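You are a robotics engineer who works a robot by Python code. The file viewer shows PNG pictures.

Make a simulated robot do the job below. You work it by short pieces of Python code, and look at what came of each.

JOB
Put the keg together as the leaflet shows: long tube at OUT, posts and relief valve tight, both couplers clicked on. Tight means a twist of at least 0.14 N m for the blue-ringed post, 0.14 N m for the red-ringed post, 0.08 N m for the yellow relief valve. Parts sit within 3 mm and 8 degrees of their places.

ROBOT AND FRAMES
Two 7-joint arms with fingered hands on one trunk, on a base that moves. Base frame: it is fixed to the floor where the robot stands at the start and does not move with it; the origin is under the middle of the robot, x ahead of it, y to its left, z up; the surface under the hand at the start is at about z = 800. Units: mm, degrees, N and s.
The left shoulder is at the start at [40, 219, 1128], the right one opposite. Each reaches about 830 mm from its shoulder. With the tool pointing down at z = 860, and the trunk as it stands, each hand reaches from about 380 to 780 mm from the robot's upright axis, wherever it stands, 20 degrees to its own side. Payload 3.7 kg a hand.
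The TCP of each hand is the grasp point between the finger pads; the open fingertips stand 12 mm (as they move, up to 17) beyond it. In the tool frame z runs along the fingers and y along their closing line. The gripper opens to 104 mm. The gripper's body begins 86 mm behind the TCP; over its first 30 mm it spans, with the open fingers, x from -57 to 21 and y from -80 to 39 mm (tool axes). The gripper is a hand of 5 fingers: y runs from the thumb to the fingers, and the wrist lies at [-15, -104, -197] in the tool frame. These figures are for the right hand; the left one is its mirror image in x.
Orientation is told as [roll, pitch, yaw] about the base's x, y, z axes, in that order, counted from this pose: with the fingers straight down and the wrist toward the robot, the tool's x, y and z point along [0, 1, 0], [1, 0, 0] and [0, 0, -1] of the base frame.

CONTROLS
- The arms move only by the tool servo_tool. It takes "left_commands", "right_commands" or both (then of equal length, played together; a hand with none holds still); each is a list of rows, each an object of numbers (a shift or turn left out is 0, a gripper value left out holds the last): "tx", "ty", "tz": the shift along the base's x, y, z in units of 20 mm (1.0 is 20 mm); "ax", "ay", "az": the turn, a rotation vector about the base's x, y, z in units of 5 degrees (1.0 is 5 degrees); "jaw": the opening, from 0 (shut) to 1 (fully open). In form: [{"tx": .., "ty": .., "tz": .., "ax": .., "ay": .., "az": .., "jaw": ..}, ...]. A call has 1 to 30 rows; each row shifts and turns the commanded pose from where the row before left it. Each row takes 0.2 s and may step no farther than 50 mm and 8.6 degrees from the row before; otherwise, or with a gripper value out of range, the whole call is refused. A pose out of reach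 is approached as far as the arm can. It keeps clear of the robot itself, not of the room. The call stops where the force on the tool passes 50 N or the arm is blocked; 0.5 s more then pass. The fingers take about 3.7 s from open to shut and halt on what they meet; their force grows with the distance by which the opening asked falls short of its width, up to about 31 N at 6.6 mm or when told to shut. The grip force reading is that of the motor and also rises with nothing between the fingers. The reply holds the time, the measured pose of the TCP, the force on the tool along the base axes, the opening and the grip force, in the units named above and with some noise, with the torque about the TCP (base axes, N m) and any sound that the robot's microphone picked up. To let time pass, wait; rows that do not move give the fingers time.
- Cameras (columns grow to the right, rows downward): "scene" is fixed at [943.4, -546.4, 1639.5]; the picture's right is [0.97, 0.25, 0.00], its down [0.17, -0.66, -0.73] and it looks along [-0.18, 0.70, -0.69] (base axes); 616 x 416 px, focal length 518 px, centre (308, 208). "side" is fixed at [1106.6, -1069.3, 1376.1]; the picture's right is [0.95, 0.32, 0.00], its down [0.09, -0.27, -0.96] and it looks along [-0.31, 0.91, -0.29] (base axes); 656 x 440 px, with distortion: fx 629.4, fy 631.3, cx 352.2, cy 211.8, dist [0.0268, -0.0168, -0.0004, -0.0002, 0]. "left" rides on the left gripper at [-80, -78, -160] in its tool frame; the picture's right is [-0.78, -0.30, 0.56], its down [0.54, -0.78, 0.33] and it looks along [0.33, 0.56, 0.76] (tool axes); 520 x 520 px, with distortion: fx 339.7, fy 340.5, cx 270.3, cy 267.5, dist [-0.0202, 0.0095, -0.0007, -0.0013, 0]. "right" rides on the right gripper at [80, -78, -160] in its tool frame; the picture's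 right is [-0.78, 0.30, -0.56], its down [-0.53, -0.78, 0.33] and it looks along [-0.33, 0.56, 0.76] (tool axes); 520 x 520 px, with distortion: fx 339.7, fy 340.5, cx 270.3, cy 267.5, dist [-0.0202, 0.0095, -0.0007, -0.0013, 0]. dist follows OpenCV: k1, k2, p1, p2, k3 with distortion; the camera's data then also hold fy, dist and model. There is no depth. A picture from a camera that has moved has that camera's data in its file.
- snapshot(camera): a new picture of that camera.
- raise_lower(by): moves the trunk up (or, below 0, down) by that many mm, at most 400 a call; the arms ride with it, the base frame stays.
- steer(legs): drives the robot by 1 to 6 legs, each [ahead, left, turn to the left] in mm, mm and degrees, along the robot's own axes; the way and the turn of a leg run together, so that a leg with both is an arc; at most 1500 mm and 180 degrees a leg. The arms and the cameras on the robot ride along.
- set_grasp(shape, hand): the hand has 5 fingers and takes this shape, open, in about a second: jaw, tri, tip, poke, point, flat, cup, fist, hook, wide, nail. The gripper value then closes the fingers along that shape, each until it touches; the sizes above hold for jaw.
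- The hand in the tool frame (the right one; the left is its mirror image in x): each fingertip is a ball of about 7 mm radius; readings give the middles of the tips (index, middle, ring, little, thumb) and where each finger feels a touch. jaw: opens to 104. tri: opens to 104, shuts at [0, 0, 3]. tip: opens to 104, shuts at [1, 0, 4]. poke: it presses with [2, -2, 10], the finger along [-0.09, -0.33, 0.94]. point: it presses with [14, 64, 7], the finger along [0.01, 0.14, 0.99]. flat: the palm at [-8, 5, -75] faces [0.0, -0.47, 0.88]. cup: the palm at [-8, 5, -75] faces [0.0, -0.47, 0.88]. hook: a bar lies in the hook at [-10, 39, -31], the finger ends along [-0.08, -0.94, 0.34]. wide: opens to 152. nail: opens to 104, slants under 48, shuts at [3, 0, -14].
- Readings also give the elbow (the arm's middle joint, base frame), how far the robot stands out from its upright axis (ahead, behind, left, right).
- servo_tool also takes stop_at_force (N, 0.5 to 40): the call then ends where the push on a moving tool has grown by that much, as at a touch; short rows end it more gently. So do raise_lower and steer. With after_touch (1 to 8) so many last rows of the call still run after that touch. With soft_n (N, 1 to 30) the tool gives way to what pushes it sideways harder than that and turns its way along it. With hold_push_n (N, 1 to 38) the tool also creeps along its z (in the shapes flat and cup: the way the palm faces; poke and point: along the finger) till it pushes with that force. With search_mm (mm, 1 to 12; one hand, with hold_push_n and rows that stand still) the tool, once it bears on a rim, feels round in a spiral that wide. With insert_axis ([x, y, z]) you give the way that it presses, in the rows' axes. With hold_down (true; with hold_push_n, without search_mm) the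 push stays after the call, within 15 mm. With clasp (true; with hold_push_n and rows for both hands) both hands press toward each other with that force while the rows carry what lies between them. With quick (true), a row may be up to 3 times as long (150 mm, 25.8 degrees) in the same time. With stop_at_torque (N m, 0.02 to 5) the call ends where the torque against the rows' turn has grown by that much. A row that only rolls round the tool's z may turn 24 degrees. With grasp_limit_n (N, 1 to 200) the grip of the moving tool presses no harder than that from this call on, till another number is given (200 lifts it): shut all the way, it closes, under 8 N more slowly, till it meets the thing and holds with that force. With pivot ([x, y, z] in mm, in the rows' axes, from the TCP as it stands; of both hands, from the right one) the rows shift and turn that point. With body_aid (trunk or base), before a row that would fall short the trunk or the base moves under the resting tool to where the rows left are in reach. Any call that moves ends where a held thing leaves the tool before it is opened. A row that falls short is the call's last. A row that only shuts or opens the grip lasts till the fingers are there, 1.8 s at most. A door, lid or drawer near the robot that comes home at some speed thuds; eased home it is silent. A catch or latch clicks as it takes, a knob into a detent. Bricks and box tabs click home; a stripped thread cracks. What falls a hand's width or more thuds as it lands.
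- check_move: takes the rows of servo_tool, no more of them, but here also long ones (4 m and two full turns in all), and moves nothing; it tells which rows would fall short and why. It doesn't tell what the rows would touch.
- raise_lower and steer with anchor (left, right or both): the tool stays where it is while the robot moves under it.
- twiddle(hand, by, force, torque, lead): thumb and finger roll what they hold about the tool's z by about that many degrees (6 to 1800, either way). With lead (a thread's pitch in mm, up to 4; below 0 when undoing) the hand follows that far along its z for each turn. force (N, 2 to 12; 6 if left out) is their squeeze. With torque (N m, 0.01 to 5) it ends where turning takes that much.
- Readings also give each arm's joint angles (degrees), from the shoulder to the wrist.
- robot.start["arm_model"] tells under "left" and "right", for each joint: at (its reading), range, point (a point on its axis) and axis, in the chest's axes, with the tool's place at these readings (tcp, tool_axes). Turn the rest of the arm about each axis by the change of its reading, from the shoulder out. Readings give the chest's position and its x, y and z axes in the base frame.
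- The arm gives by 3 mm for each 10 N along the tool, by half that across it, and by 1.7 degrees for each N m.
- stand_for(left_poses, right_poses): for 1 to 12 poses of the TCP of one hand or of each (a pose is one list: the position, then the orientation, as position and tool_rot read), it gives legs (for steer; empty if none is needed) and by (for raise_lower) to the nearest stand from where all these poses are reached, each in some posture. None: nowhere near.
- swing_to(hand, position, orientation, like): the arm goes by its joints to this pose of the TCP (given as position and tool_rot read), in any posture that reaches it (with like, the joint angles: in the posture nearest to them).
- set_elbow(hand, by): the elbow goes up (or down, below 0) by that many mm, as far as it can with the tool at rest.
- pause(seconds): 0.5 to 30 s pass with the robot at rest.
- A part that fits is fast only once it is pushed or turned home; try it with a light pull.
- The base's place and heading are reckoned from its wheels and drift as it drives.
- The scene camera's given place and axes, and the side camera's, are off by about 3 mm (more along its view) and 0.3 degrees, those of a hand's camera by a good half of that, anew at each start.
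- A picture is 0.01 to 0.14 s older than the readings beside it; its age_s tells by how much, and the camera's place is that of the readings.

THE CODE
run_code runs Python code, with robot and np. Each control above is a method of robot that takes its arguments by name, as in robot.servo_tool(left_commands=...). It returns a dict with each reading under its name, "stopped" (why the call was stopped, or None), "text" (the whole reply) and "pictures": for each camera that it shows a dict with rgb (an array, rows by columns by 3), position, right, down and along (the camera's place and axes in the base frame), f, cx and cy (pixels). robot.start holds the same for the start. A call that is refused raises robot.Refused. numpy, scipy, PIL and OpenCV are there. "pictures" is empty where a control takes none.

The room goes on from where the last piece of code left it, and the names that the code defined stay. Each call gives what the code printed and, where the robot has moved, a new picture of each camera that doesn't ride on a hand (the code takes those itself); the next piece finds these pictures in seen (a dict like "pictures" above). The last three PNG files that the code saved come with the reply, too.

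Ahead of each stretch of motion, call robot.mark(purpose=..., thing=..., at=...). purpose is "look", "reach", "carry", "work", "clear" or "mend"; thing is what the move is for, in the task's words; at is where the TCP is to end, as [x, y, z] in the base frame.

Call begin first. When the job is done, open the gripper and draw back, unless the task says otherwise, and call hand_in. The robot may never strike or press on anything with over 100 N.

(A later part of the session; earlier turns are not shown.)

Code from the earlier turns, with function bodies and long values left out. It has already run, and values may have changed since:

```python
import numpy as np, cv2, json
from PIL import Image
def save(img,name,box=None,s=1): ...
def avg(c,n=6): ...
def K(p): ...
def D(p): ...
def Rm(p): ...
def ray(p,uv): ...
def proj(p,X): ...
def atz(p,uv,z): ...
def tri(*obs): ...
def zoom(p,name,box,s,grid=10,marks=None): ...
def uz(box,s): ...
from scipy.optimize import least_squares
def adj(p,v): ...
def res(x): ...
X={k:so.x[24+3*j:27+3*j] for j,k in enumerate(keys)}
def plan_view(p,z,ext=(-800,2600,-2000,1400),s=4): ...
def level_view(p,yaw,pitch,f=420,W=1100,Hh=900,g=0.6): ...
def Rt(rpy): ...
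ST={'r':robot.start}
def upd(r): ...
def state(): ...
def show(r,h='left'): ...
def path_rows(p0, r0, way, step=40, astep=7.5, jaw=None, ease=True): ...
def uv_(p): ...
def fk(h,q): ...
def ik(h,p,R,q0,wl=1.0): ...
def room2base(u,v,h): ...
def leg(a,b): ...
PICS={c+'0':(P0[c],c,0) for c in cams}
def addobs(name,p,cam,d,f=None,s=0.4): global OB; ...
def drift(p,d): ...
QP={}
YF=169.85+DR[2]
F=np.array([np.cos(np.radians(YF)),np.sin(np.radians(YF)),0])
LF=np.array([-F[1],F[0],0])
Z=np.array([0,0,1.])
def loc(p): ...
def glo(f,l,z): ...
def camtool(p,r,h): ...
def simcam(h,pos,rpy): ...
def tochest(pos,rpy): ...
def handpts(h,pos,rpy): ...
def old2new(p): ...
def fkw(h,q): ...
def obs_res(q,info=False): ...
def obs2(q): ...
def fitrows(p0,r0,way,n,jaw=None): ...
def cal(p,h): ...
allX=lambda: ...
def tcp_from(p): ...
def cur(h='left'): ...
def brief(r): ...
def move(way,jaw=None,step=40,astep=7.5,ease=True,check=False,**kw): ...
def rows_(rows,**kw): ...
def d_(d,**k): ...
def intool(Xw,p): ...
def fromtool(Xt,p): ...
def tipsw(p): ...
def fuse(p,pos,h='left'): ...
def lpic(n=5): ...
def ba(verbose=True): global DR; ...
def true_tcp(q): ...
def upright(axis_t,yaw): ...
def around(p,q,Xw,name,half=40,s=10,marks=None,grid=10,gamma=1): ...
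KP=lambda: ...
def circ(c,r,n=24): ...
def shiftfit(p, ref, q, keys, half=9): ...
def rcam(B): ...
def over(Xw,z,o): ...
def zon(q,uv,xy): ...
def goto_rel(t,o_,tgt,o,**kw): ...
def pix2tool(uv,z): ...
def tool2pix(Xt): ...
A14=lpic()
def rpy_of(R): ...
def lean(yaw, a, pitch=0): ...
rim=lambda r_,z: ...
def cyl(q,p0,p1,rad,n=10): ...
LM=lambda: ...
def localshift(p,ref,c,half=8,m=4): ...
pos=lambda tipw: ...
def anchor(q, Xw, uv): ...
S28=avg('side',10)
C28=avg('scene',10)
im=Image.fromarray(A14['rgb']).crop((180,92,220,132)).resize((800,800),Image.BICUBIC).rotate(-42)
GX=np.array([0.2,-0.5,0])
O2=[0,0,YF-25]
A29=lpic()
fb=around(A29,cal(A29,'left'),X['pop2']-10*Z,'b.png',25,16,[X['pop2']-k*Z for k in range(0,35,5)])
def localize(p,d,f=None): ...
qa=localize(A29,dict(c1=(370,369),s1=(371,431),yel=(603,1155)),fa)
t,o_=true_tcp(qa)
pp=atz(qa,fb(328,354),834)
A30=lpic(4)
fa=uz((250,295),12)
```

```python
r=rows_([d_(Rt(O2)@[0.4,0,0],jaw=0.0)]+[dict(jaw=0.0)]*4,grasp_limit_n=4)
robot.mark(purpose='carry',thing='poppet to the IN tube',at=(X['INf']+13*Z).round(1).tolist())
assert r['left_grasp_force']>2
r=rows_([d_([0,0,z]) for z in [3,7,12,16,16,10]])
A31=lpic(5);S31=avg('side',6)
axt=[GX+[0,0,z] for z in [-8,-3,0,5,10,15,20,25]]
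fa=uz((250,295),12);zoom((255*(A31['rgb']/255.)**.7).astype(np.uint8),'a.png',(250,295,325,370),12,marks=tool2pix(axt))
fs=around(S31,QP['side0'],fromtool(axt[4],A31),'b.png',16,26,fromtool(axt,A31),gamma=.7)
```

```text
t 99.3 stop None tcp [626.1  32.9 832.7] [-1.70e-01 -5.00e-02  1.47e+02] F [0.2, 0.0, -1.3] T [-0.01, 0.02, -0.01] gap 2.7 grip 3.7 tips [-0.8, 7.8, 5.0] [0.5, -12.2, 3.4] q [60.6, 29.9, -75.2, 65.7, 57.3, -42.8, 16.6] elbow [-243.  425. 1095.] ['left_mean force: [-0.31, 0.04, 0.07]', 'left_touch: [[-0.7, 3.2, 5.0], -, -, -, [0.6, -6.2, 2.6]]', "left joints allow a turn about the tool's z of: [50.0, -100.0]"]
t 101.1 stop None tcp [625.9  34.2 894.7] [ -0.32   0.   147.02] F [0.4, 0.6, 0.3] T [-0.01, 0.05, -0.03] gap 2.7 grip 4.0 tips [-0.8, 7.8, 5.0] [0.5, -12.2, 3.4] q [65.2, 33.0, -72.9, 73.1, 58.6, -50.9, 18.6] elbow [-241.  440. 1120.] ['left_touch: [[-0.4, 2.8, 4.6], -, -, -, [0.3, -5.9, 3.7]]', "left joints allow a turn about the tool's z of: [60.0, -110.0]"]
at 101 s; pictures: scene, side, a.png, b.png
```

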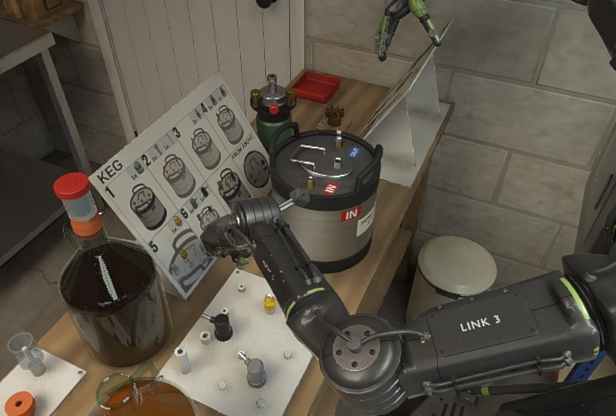

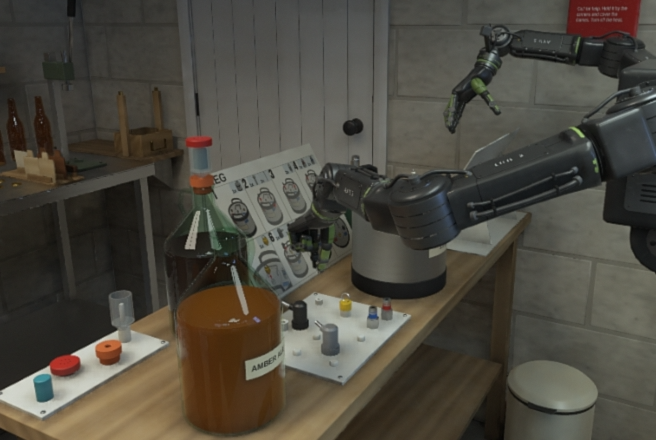

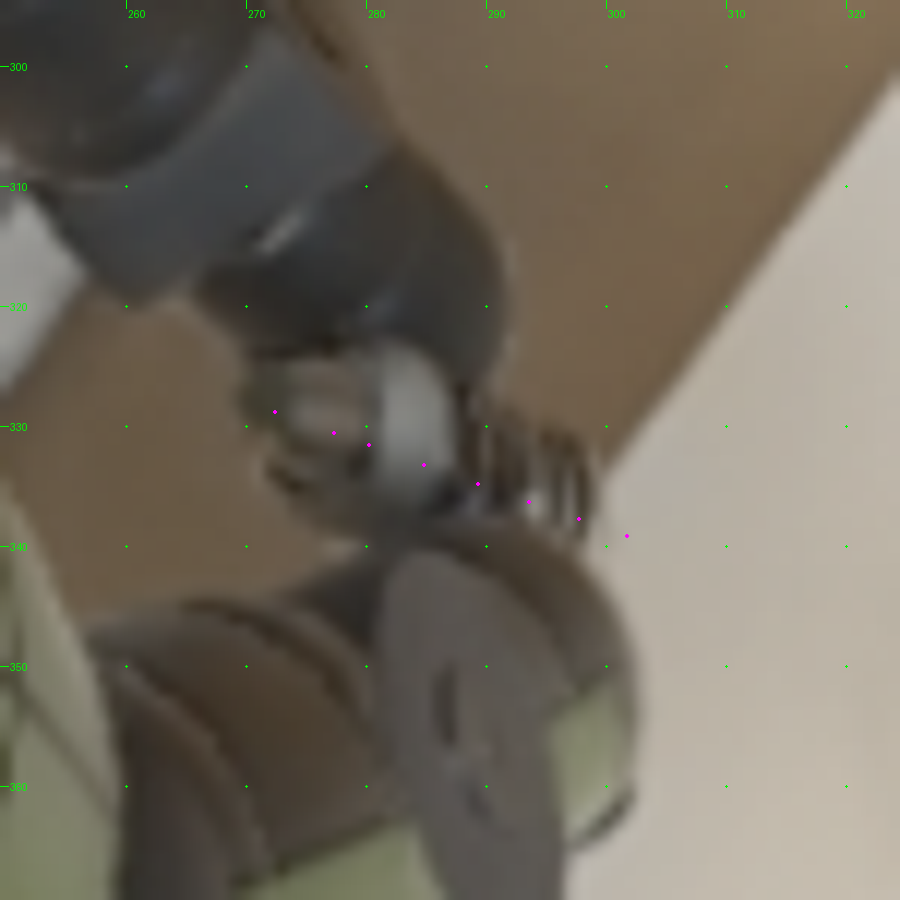

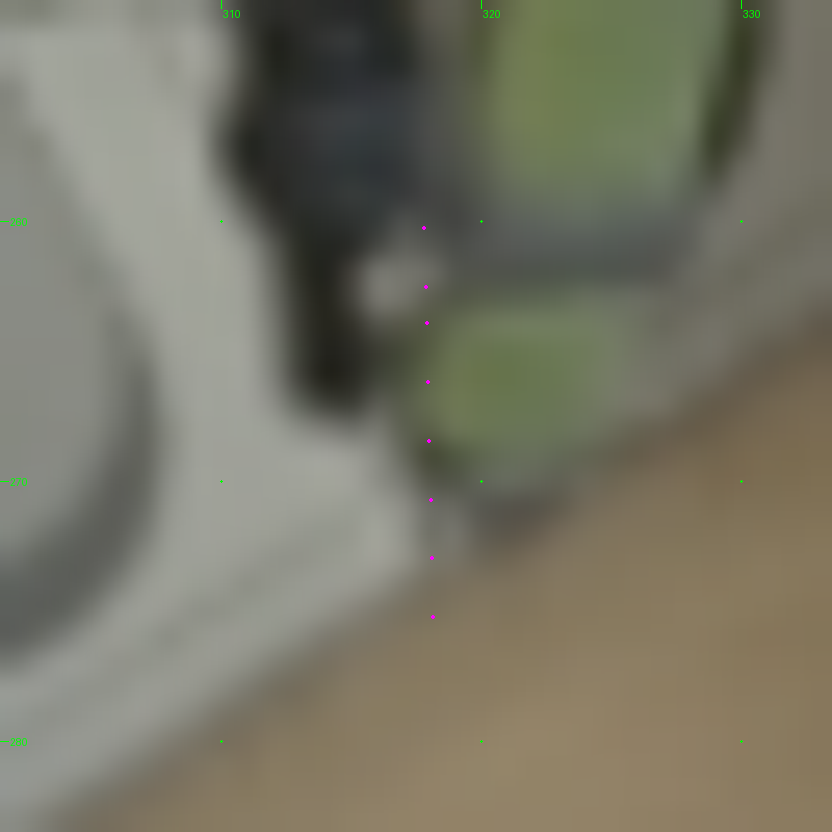

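```python
TOPT=pix2tool(fa(338,440),-3);TIPT=pix2tool(fa(577,550),21);print(TOPT,TIPT)
o=O2;pos=lambda tipw:np.array(tipw)-Rt(o)@TIPT
r=move([(glo(62,190,1020),o),(glo(15,110,1070),o),(pos(X['INf']+7*Z),o)],step=34,check=True)
A32=lpic();B32=avg('right',5);qb=rcam(B32);S32=avg('side',6)
axw=[fromtool(TOPT+(TIPT-TOPT)*k,A32) for k in np.linspace(0,1,5)]
fa=uz((260,305),14);zoom((255*(A32['rgb']/255.)**.6).astype(np.uint8),'a.png',(260,305,335,370),14,marks=proj(cal(A32,'left'),axw+circ(X['INf'],7)))
fb=around(B32,qb,X['INf']+8*Z,'b.png',22,19,axw+circ(X['INf'],7),gamma=.5)
fs=around(S32,QP['side0'],X['INf']+8*Z,'c.png',16,24,axw+[X['INf']],gamma=.5)
```

```text
[ 0.13473654 -0.88545914 -3.        ] [ 1.34475938 -1.46239662 21.        ]
aim [ 729.7  161.3 1050.4] 10 t 103.5 stop None tcp [ 727.9  162.1 1049.8] [ -0.27  -0.17 147.08] F [0.5, 0.2, -1.2] T [0.01, 0.03, 0.02] gap 1.3 grip 4.1 tips [-0.8, 7.8, 5.0] [-0.1, -13.6, 3.1] q [80.0, 23.5, -72.9, 94.7, 55.5, -77.0, 45.7] elbow [-200.  391. 1183.] ['left_touch: [[-2.2, 2.4, 4.9], -, -, -, [-0.7, -7.5, 3.8]]', "left joints allow a turn about the tool's z of: [110.0, -130.0]"]
right shift [-1.  -0.1] 4
at 104 s; pictures: scene, side, a.png, b.png, c.png
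```

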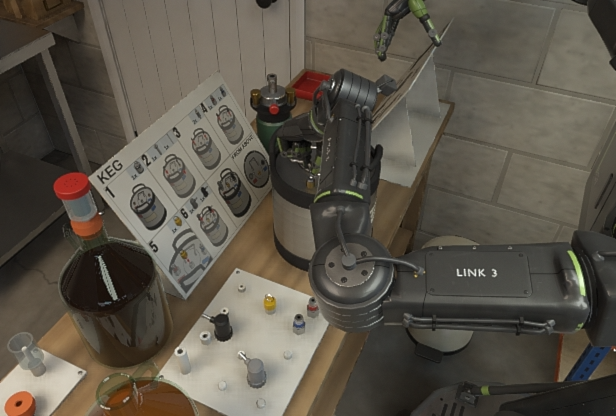

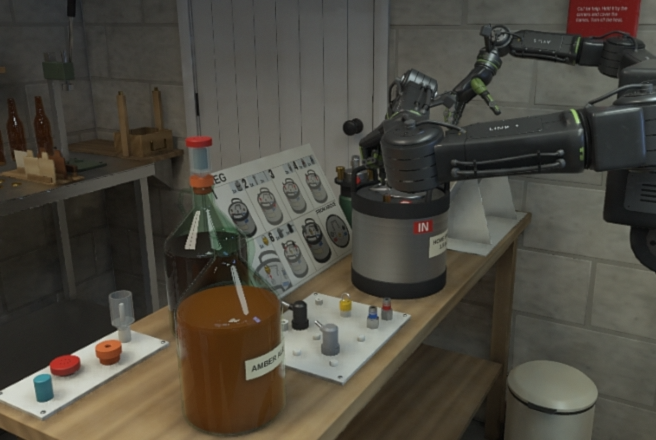

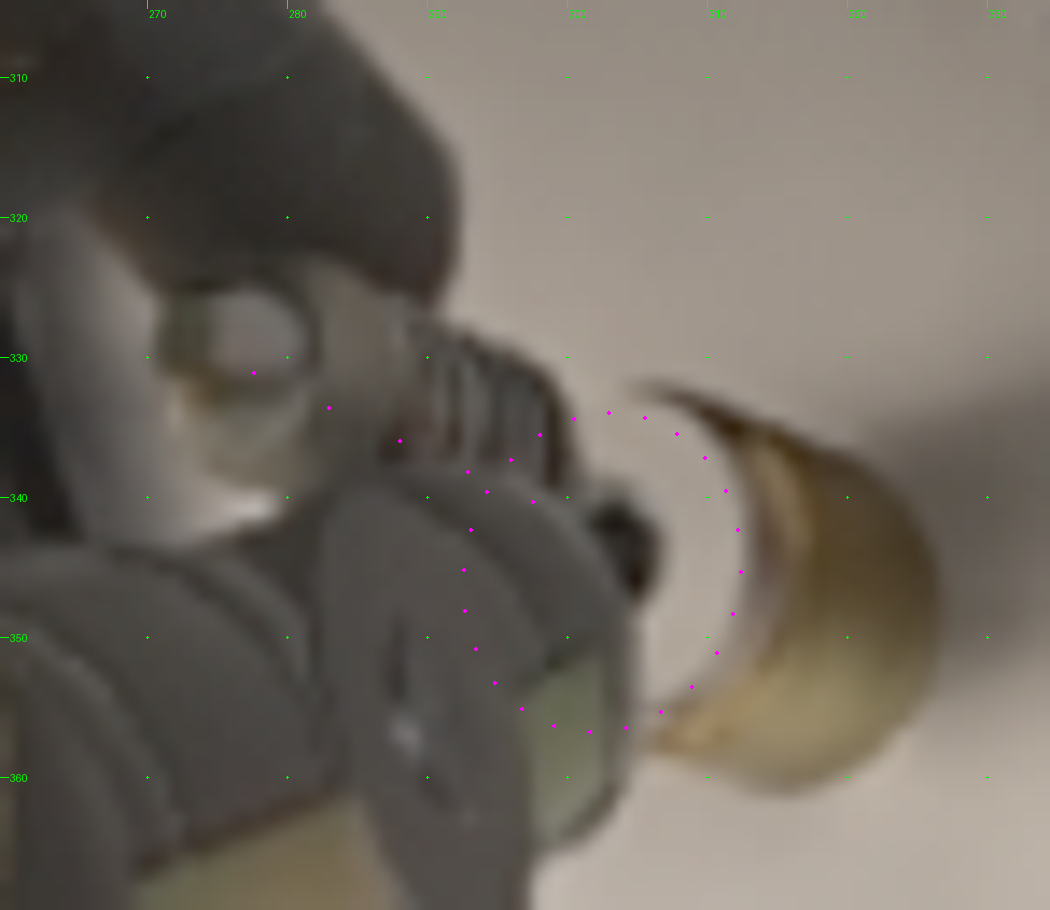

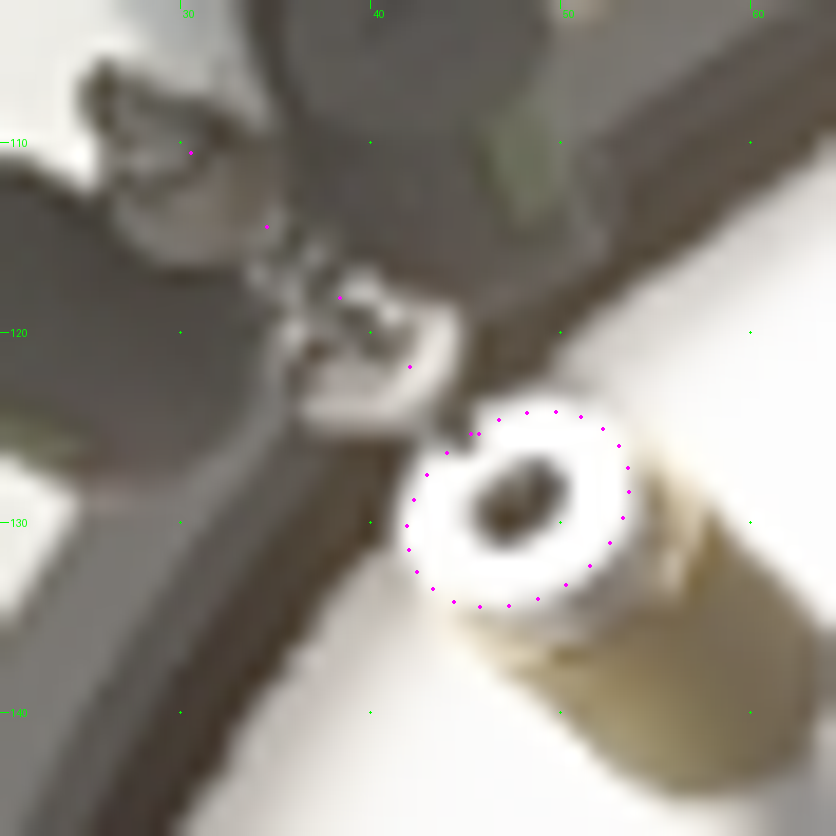

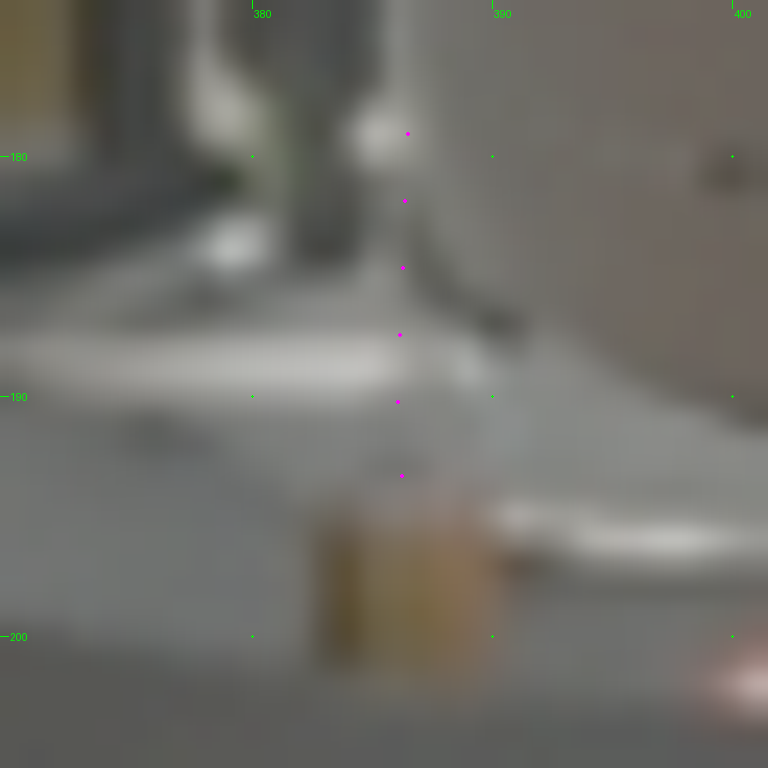

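```python
qa=anchor(cal(A32,'left'),X['INf'],fa(607,550));qb2=anchor(qb,X['INf'],fb(519,503))
for n,ua,ub,z in [('tip',(558,493),(455,432),6.6),('bottom',(478,455),(378,360),14.5),('ring',(275,370),(172,160),30.5)]:
    tp,e=tri((qa,fa(*ua)),(qb2,fb(*ub)));L0=loc(X['INf'])
    print(n,(loc(tp)-L0).round(1),e,(loc(atz(qa,fa(*ua),X['INf'][2]+z))-L0).round(1),(loc(atz(qb2,fb(*ub),X['INf'][2]+z))-L0).round(1))
print(ST['r']['left_position'])
```

```text
tip [-0.1 -1.8  7.1] [[-0.3, -0.1], [-0.0, 0.2]] [-0.  -1.7  6.6] [ 0.3 -0.9  6.6]
bottom [-0.1 -2.1 13.9] [[0.1, 0.0], [-0.0, -0.1]] [-0.3 -2.3 14.5] [-0.2 -2.9 14.5]
ring [ 0.  -2.6 30.4] [[0.1, 0.0], [-0.0, -0.1]] [ 0.1 -2.6 30.5] [-0.  -2.8 30.5]
[729.3, 163.7, 1049.3]
at 104 s; pictures: none, as the robot has not moved
```

```python
r=rows_([d_(1.3*LF-2*Z),d_(0.6*LF-2.5*Z)]+[d_(-2*Z)]*3+[d_(-1.3*Z)]*5,stop_at_force=1.8);print(r['left_position'])
A33=lpic();B33=avg('right',5);qb=rcam(B33)
axw=[X['INf']+z*Z for z in [0,5,10,16.5,22]]
fa=uz((260,305),14);zoom((255*(A33['rgb']/255.)**.6).astype(np.uint8),'a.png',(260,305,335,370),14,marks=proj(cal(A33,'left'),axw+circ(X['INf'],7)))
fb=around(B33,qb,X['INf']+8*Z,'b.png',22,19,axw+circ(X['INf'],7),gamma=.5)
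```

```text
t 106.3 stop stopped in row 10 (left hand): the force on the tool changed by as much as was asked; the commanded pose now lies on the row's line, as far along as the tool got tcp [ 729.3  158.8 1034.7] [-3.1000e-01 -2.0000e-02  1.4704e+02] F [-1.1, 0.5, 0.2] T [0.02, 0.02, 0.0] gap 1.2 grip 4.0 tips [-0.8, 7.8, 5.0] [0.6, -12.8, 3.2] q [79.8, 24.6, -75.0, 95.6, 55.2, -75.0, 46.7] elbow [-200.  398. 1180.] ['left_touch: [[-2.9, 3.5, 4.8], -, -, -, [-1.7, -5.9, 2.6]]', "left joints allow a turn about the tool's z of: [110.0, -130.0]", "stopped in row 10 (left hand): the force on the tool changed by as much as was asked; the commanded pose now lies on the row's line, as far along as the tool got"]
[729.3, 159.0, 1034.7]
right shift [-0.9  0. ] 4
at 106 s; pictures: scene, side, a.png, b.png
```

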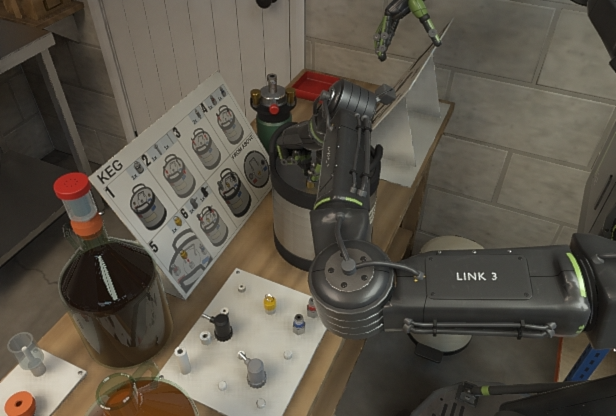

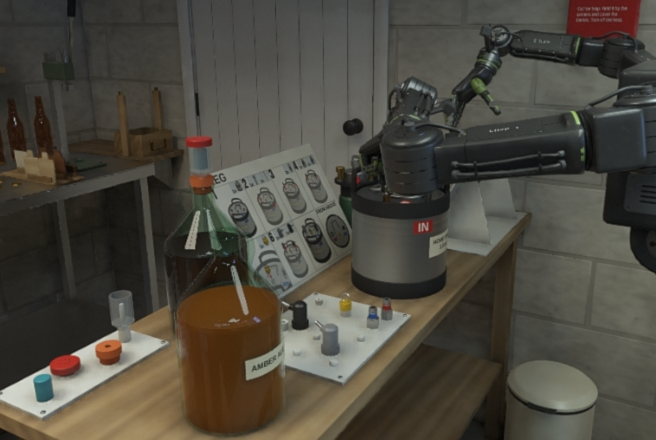

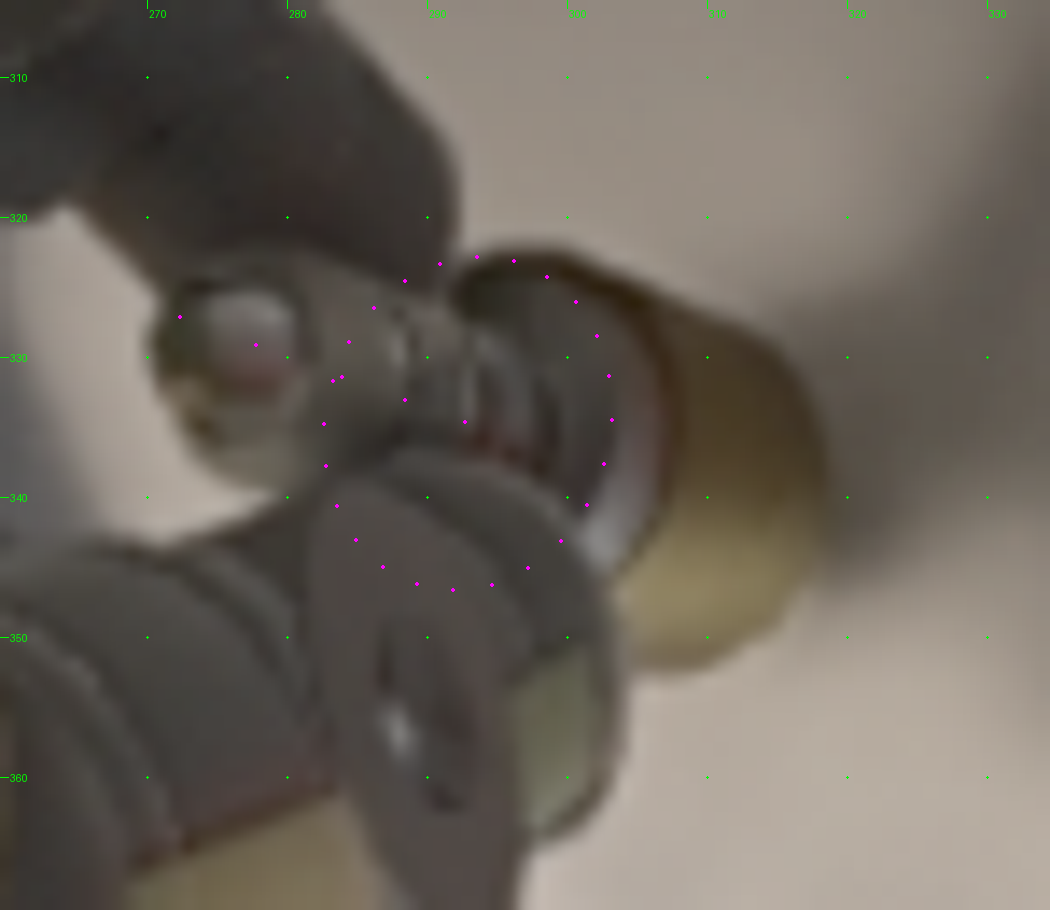

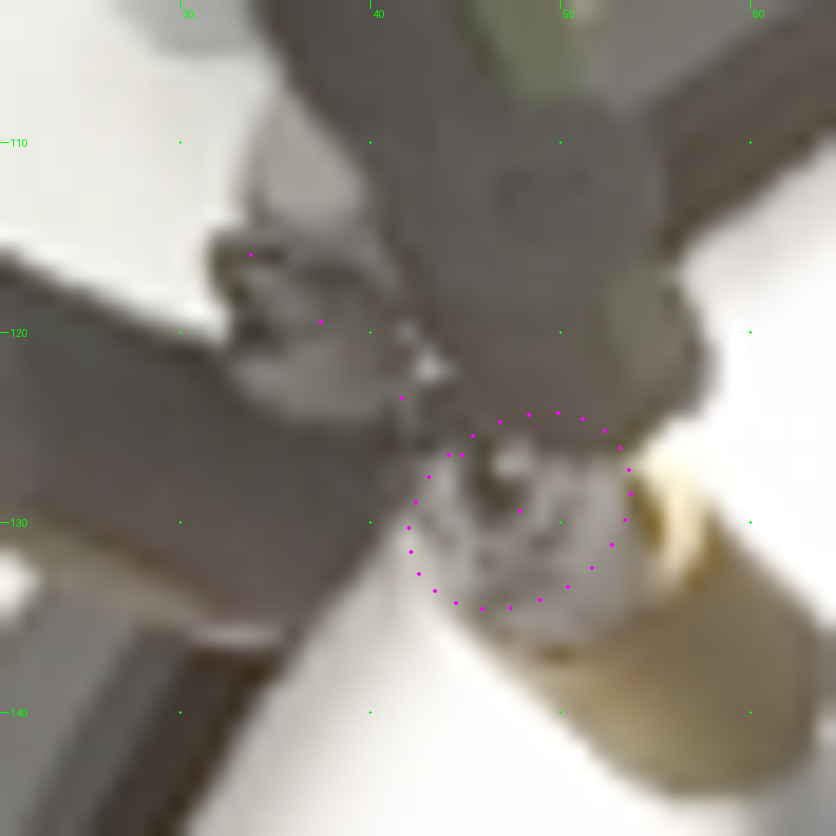

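```python
robot.mark(purpose='clear',thing='poppet at IN',at=[729,159,1068])
r=rows_([dict(jaw=0.2)])
r=rows_([d_(z*Z,jaw=0.36) for z in [7,14,12]])
A34=lpic();B34=avg('right',5);qb=rcam(B34)
axw=[X['INf']+z*Z for z in [0,5,10,16.5,22]]
around(A34,cal(A34,'left'),X['INf']+8*Z,'t1.png',28,10,axw+circ(X['INf'],7),gamma=.6)
around(B34,qb,X['INf']+8*Z,'t2.png',20,14,axw+circ(X['INf'],7),gamma=.7)
def join(names,out):
    ims=[Image.open(n) for n in names];W=sum(i.width for i in ims);Hh=max(i.height for i in ims);o=Image.new('RGB',(W,Hh));x=0
    for i in ims: o.paste(i,(x,0));x+=i.width
    o.save(out)
    import os
    for n in names: os.remove(n)
join(['t1.png','t2.png'],'a.png')
def ortho(p,q,c,z,half=20,s=12,gamma=.8):
    # plan view: up = forward, right = robot's right
    g=(np.arange(2*half*s)+.5)/s-half;R_,Dn=np.meshgrid(g,g)
    Wp=np.r_[c[:2],z]-R_[...,None]*LF-Dn[...,None]*F
    uv=proj(q,Wp.reshape(-1,3)).reshape(len(g),len(g),2).astype(np.float32)
    im=cv2.remap((255*(p['rgb']/255.)**gamma).astype(np.uint8),uv[...,0],uv[...,1],cv2.INTER_CUBIC);cv2.circle(im,(half*s,half*s),2,(255,0,255),-1);return im
Image.fromarray(np.vstack([np.hstack([ortho(PICS[n][0],QP[n],X[k],z,s=10) for n,z in [('A1',825),('left0',825),('right0',806.5)]]) for k in ['blue','red']])).save('b.png')
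around(S28,QP['side0'],(X['blue']+X['red'])/2-20*Z,'c.png',20,20,[X[k]-z*Z for k in ['blue','red'] for z in range(0,45,5)],gamma=.8)
print(X['blue'],X['red'])
```

```text
t 107.6 stop None tcp [ 729.2  159.7 1036. ] [-3.8000e-01 -1.0000e-02  1.4704e+02] F [-0.1, -0.4, 0.6] T [-0.01, -0.03, -0.04] gap 21.3 grip 0.0 tips [-0.2, 17.9, 3.8] [0.0, -18.7, 2.4] q [79.8, 24.5, -75.0, 95.3, 55.2, -75.0, 46.6] elbow [-202.  397. 1176.] ['left_mean force: [-0.19, -0.02, 0.25]', "left joints allow a turn about the tool's z of: [110.0, -130.0]"]
t 108.6 stop None tcp [ 728.6  159.  1068.7] [-2.2000e-01 -1.0000e-01  1.4702e+02] F [0.5, 0.2, -0.8] T [0.01, -0.02, 0.01] gap 36.6 grip 0.1 tips [0.0, 25.4, 3.3] [0.3, -27.0, 3.1] q [82.8, 23.8, -72.8, 94.6, 58.2, -77.9, 45.4] elbow [-198.  395. 1195.] ["left joints allow a turn about the tool's z of: [110.0, -130.0]"]
right shift [-0.75 -0.1 ] 6
[764.60642951 -23.74424769 848.23850721] [778.39313649  20.03732    848.56357358]
at 109 s; pictures: scene, side, a.png, b.png, c.png
```

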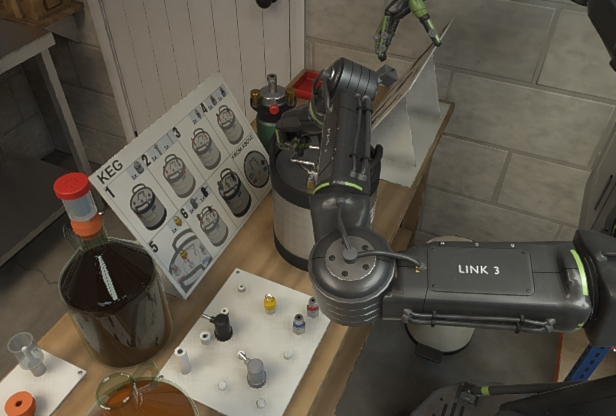

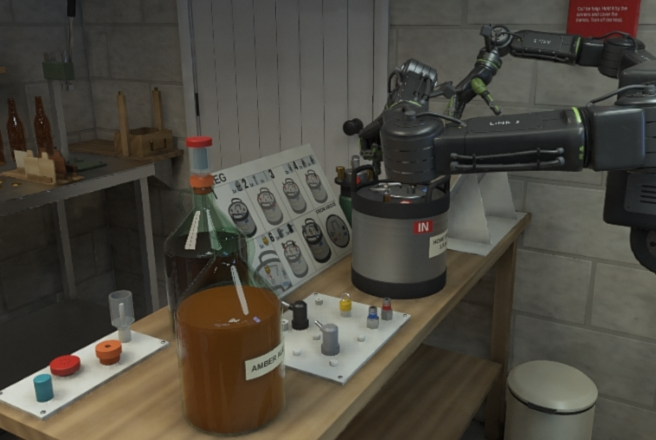

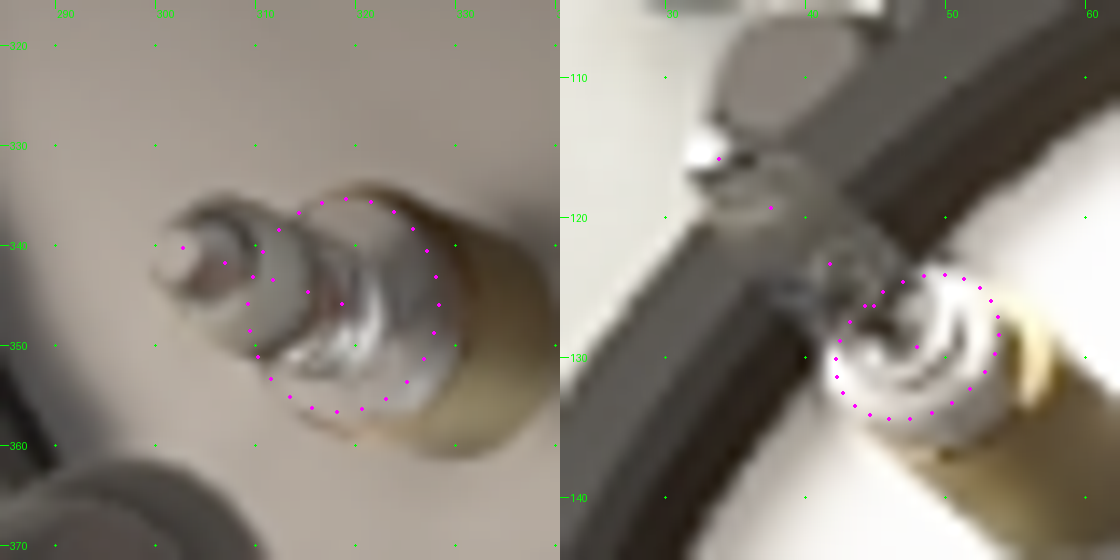

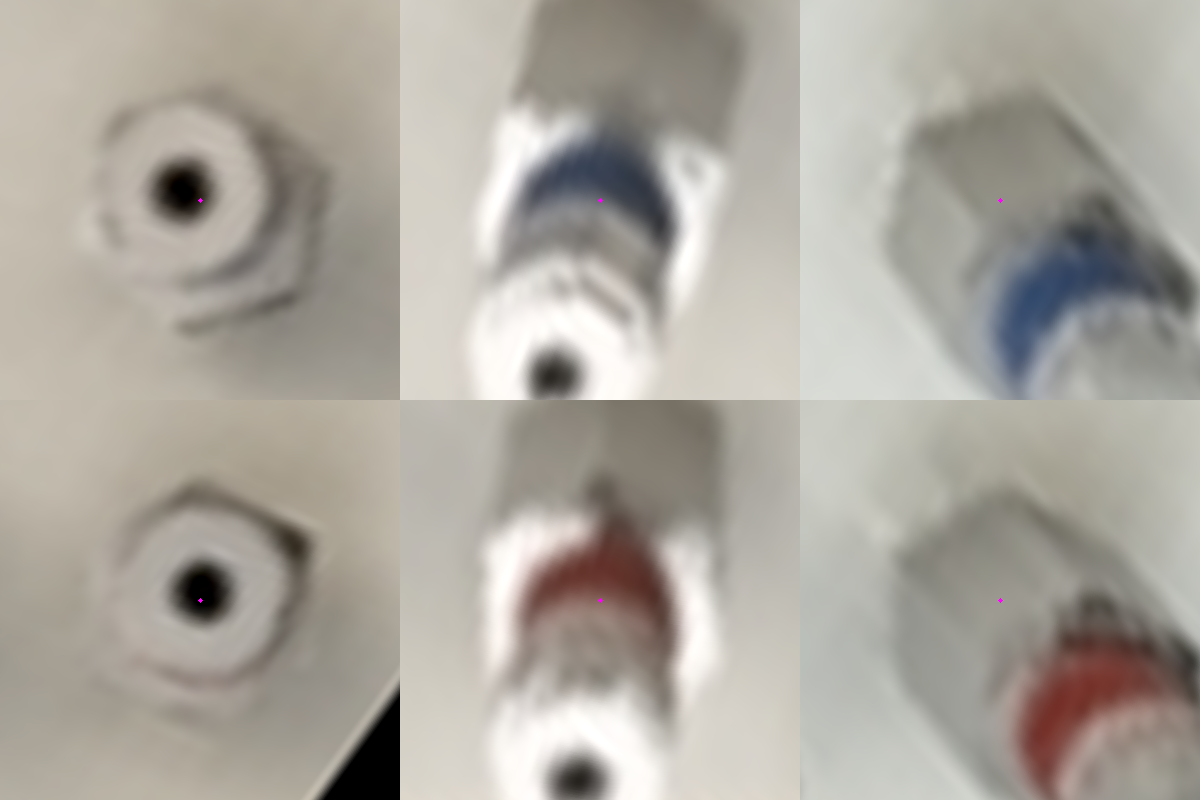

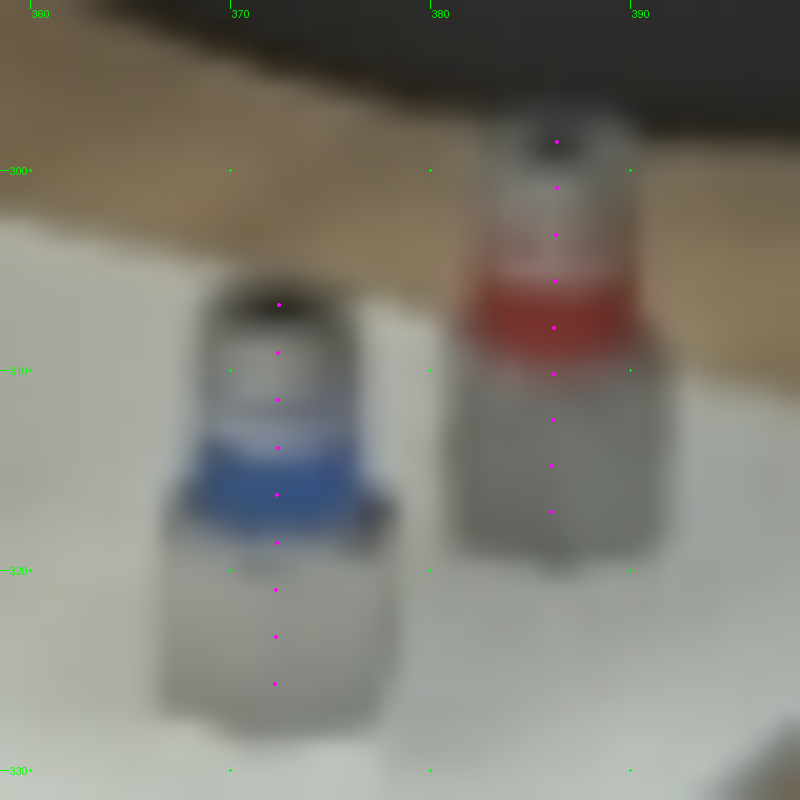

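```python
GX=np.array([0.3,-0.8,0])
OB_=[0,0,YF-43]
robot.mark(purpose='reach',thing='blue-ringed post',at=over(X['blue'],823,OB_).round(1).tolist())
r=move([(glo(-25,190,1055),[0,0,YF-35]),(over(X['blue'],950,OB_),OB_),(over(X['blue'],872,OB_),OB_)],check=True)
A35=lpic()
fa=uz((230,200),4);zoom(A35,'a.png',(230,200,520,520),4,marks=proj(cal(A35,'left'),LM()))
def hexa(c,z,yaw,rad=12.1): 
    a=np.radians(yaw+30+60*np.arange(7));v=np.r_[c[:2],z]+rad*np.c_[np.cos(a),np.sin(a),0*a]
    return [v[i]+(v[i+1]-v[i])*k for i in range(6) for k in [0,.25,.5,.75]]
fb=around(A35,cal(A35,'left'),X['blue']-20*Z,'b.png',40,11,hexa(X['blue'],825.5,YF-43)+hexa(X['blue'],806.5,YF-43)+[X['blue']])
```

```text
aim [764.3 -22.9 872. ] 10 t 111.1 stop None tcp [764.4 -23.  873.7] [  0.16   0.19 129.62] F [0.5, 0.1, 0.1] T [0.01, 0.0, -0.03] gap 36.6 grip 0.1 tips [0.0, 25.4, 3.3] [0.3, -27.0, 3.1] q [56.4, 55.7, -75.7, 104.7, 61.9, -45.0, 10.8] elbow [-325.  537. 1125.] ["left joints allow a turn about the tool's z of: [170.0, -160.0]"]
at 111 s; pictures: scene, side, a.png, b.png
```

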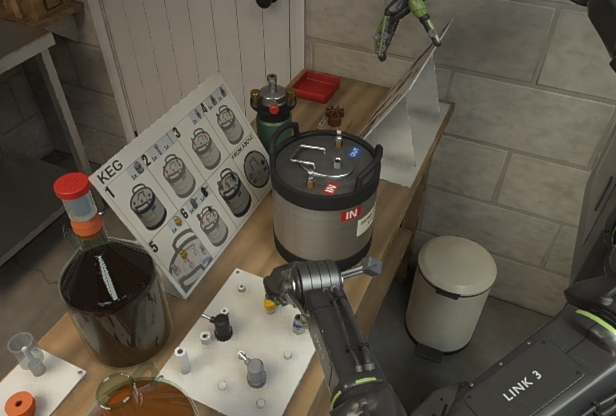

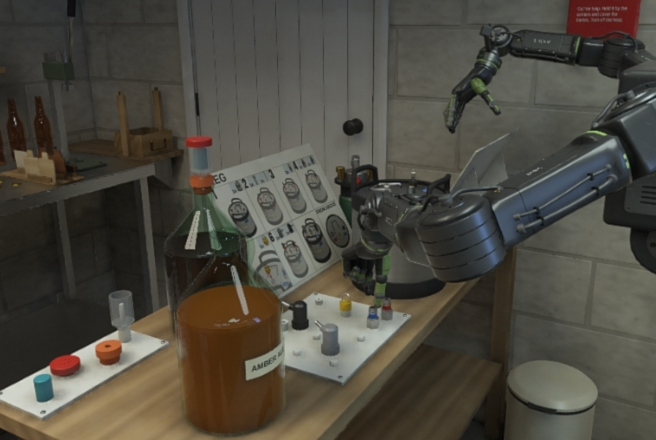

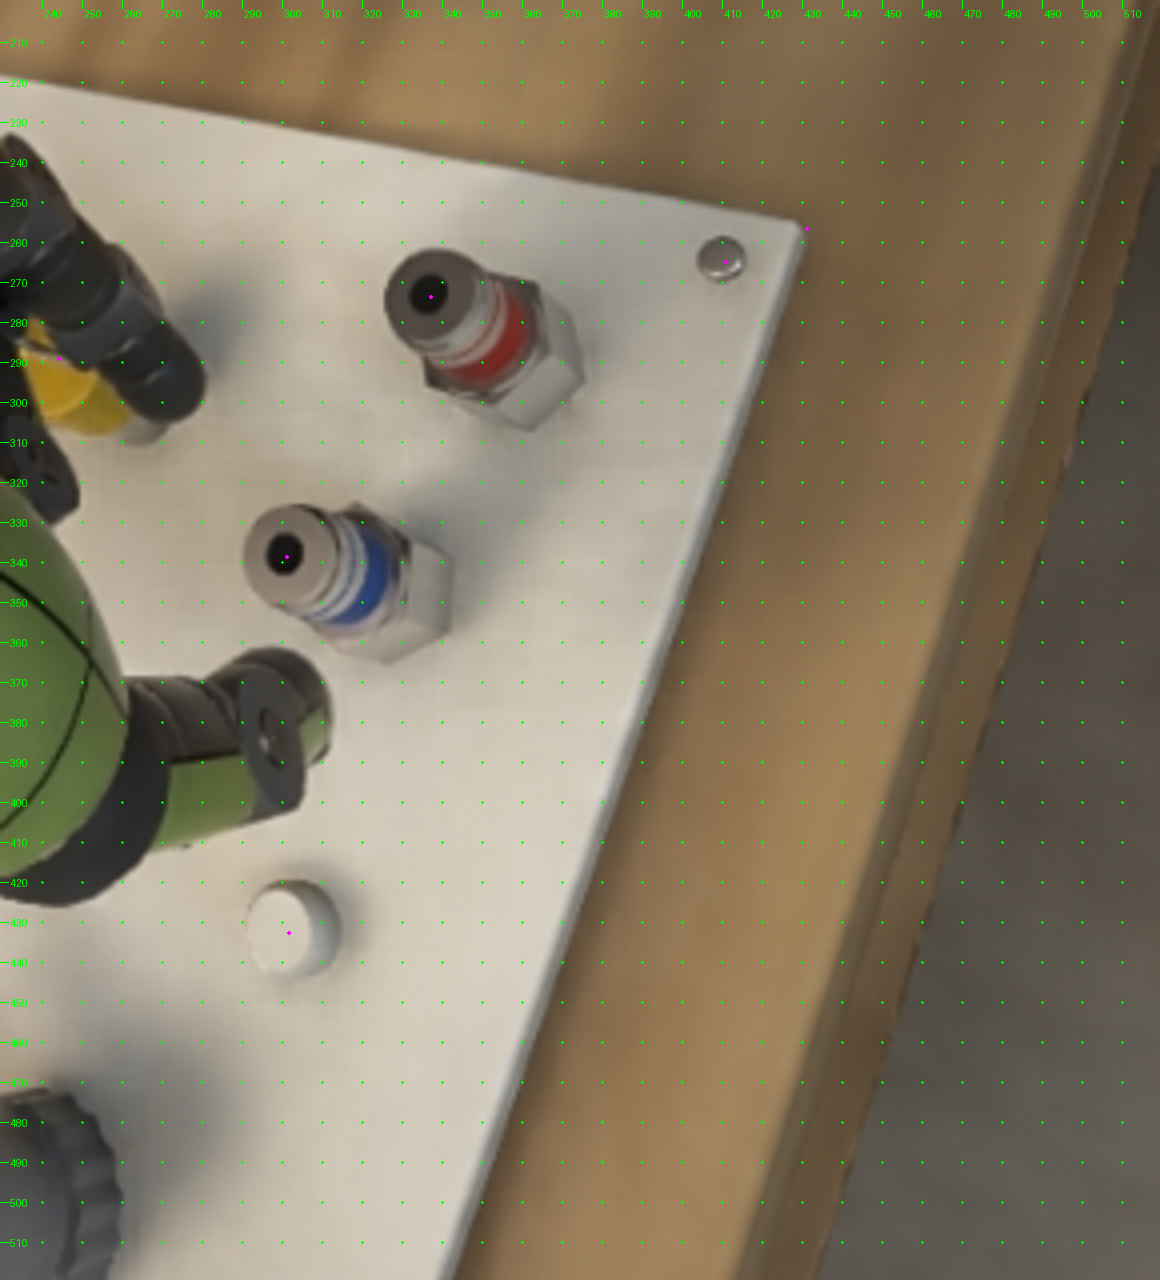

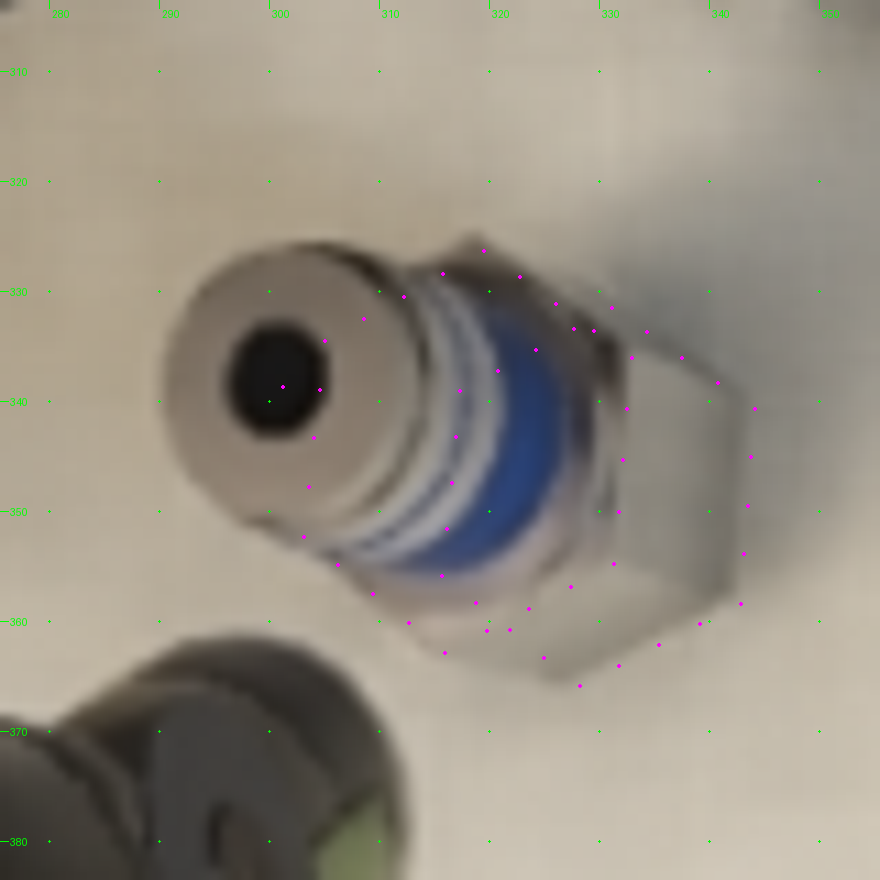

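```python
addobs('A35',A35,'left',dict(red=(428,293),blue=(284,554),s2=(722,259),k1=(283,929),c2=(802,225)),fa,s=.3)
ba(['red','blue','IN','OUT','OUTf','PRV']);X['INf']=X['IN']+3.5*Z
t,o_=true_tcp(QP['A35'])
r=goto_rel(t,o_,over(X['blue'],824,OB_),OB_,step=15,jaw=0.31)
A36=lpic(3);print('top in tool',intool(X['blue'],A36))
r=rows_([dict(jaw=0.0)]*2,grasp_limit_n=8)
robot.mark(purpose='carry',thing='blue-ringed post to OUT',at=(X['OUT']+10*Z).round(1).tolist())
assert r['left_grasp_force']>2 and r['left_finger_gap']>12
r=rows_([d_([0,0,z]) for z in [3,7,12,16,16,10]])
A37=lpic(5);S37=avg('side',6);C37=avg('scene',5)
axt=[GX+[0,0,z] for z in [-24.5,-10,0,10,17.5]]
fa=uz((235,290),10);zoom((255*(A37['rgb']/255.)**.7).astype(np.uint8),'a.png',(235,290,325,380),10,marks=list(tool2pix(axt))+list(tool2pix(hexa(GX,17.5,90)+hexa(GX,-1.5,90))))
fs=around(S37,QP['side0'],fromtool(axt[2],A37),'t1.png',18,16,fromtool(axt,A37),gamma=.7)
fc=around(C37,QP['scene0'],fromtool(axt[2],A37),'t2.png',18,16,fromtool(axt,A37),gamma=.7);join(['t1.png','t2.png'],'b.png')
```

```text
cost 66.5 217 drift [-27.55 -12.59   2.33] {'scene': [-0.23, -0.16, 3.5, -0.16, -0.12, 0.25], 'side': [-0.65, 0.48, 3.47, 0.15, 0.0, -0.06], 'left': [-1.62, -0.65, 0.78, 0.17, 0.02, 0.13], 'right': [-0.07, 0.59, -0.31, -0.02, -0.12, -0.06]}
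IN [ 730.1  159.5 1018.9] {'scene0': [0.2, 0.6], 'side0': [-0.0, 0.5], 'left0': [-0.1, 0.2], 'B2': [-0.0, 0.2], 'A6': [0.0, 0.4], 'A14': [-0.1, -0.2], 'B19': [0.0, -0.0]}
OUT [ 748.4  298.1 1018.5] {'scene0': [-0.1, 0.7], 'side0': [-0.2, -0.1], 'left0': [0.1, 0.1], 'B2': [-0.1, -0.0], 'A6': [0.2, 0.0], 'B6': [0.1, -0.2]}
OUTf [ 748.9  298.5 1022.3] {'A15': [-0.0, -0.1], 'A14': [0.0, 0.3], 'B2': [0.1, -0.1], 'A19': [0.4, -0.1]}
PRV [ 765.1  225.4 1023.6] {'scene0': [0.1, 0.6], 'side0': [-0.3, 0.4], 'left0': [-0.2, -0.5], 'B2': [-0.0, 0.2], 'A6': [-0.0, 0.1], 'B6': [-0.2, 0.2], 'A9': [-0.1, -0.2], 'A14': [-0.1, -0.1], 'A19': [-0.0, 0.2]}
blue [764.7 -23.6 848.3] {'scene0': [0.3, -0.1], 'side0': [0.1, 0.2], 'right0': [-0.1, 0.1], 'left0': [0.0, -0.0], 'A1': [-0.2, 0.1], 'A35': [-0.0, -0.0]}
red [778.5  20.3 848.6] {'scene0': [0.3, -0.1], 'side0': [-0.1, 0.3], 'right0': [-0.1, -0.2], 'left0': [-0.2, 0.1], 'A1': [-0.2, 0.2], 'A35': [-0.1, 0.0]}
t 112.4 stop None tcp [765.  -21.8 824.7] [-1.5000e-01 -1.1000e-01  1.2905e+02] F [-0.4, 0.0, -0.2] T [0.01, 0.01, -0.02] gap 32.2 grip 0.1 tips [0.0, 23.1, 4.3] [0.1, -23.4, 2.6] q [51.8, 53.1, -77.0, 99.1, 59.7, -39.0, 8.2] elbow [-325.  527. 1102.] ['left_touch: [-, [7.3, 0.7, -23.6], -, -, -]', "left joints allow a turn about the tool's z of: [160.0, -170.0]"]
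top in tool [  0.6900849   -1.16058628 -23.94940321]
t 113.9 stop None tcp [765.3 -22.1 824.8] [-1.3000e-01 -9.0000e-02  1.2908e+02] F [-0.3, -0.1, 0.2] T [0.02, -0.02, 0.01] gap 19.3 grip 8.3 tips [-0.7, 15.9, 3.2] [0.1, -19.0, 2.7] q [51.7, 53.1, -76.9, 99.1, 59.7, -39.0, 8.3] elbow [-325.  527. 1102.] ['left_mean force: [0.27, -0.07, 0.22]', 'left_touch: [[-1.2, 11.9, 4.4], -, -, -, [-0.7, -13.9, 3.1]]', "left joints allow a turn about the tool's z of: [160.0, -170.0]"]
t 115.6 stop None tcp [764.2 -23.6 886.7] [-2.2000e-01 -5.0000e-02  1.2866e+02] F [0.4, 0.6, -1.7] T [0.02, -0.01, 0.02] gap 19.5 grip 8.0 tips [-0.7, 15.9, 3.2] [0.1, -19.0, 2.7] q [57.0, 56.2, -74.0, 105.5, 64.5, -46.6, 8.7] elbow [-328.  537. 1126.] ['left_touch: [[-0.7, 12.0, 3.8], -, -, -, [-1.5, -13.6, 3.2]]', "left joints allow a turn about the tool's z of: [170.0, -160.0]"]
at 116 s; pictures: scene, side, a.png, b.png
```

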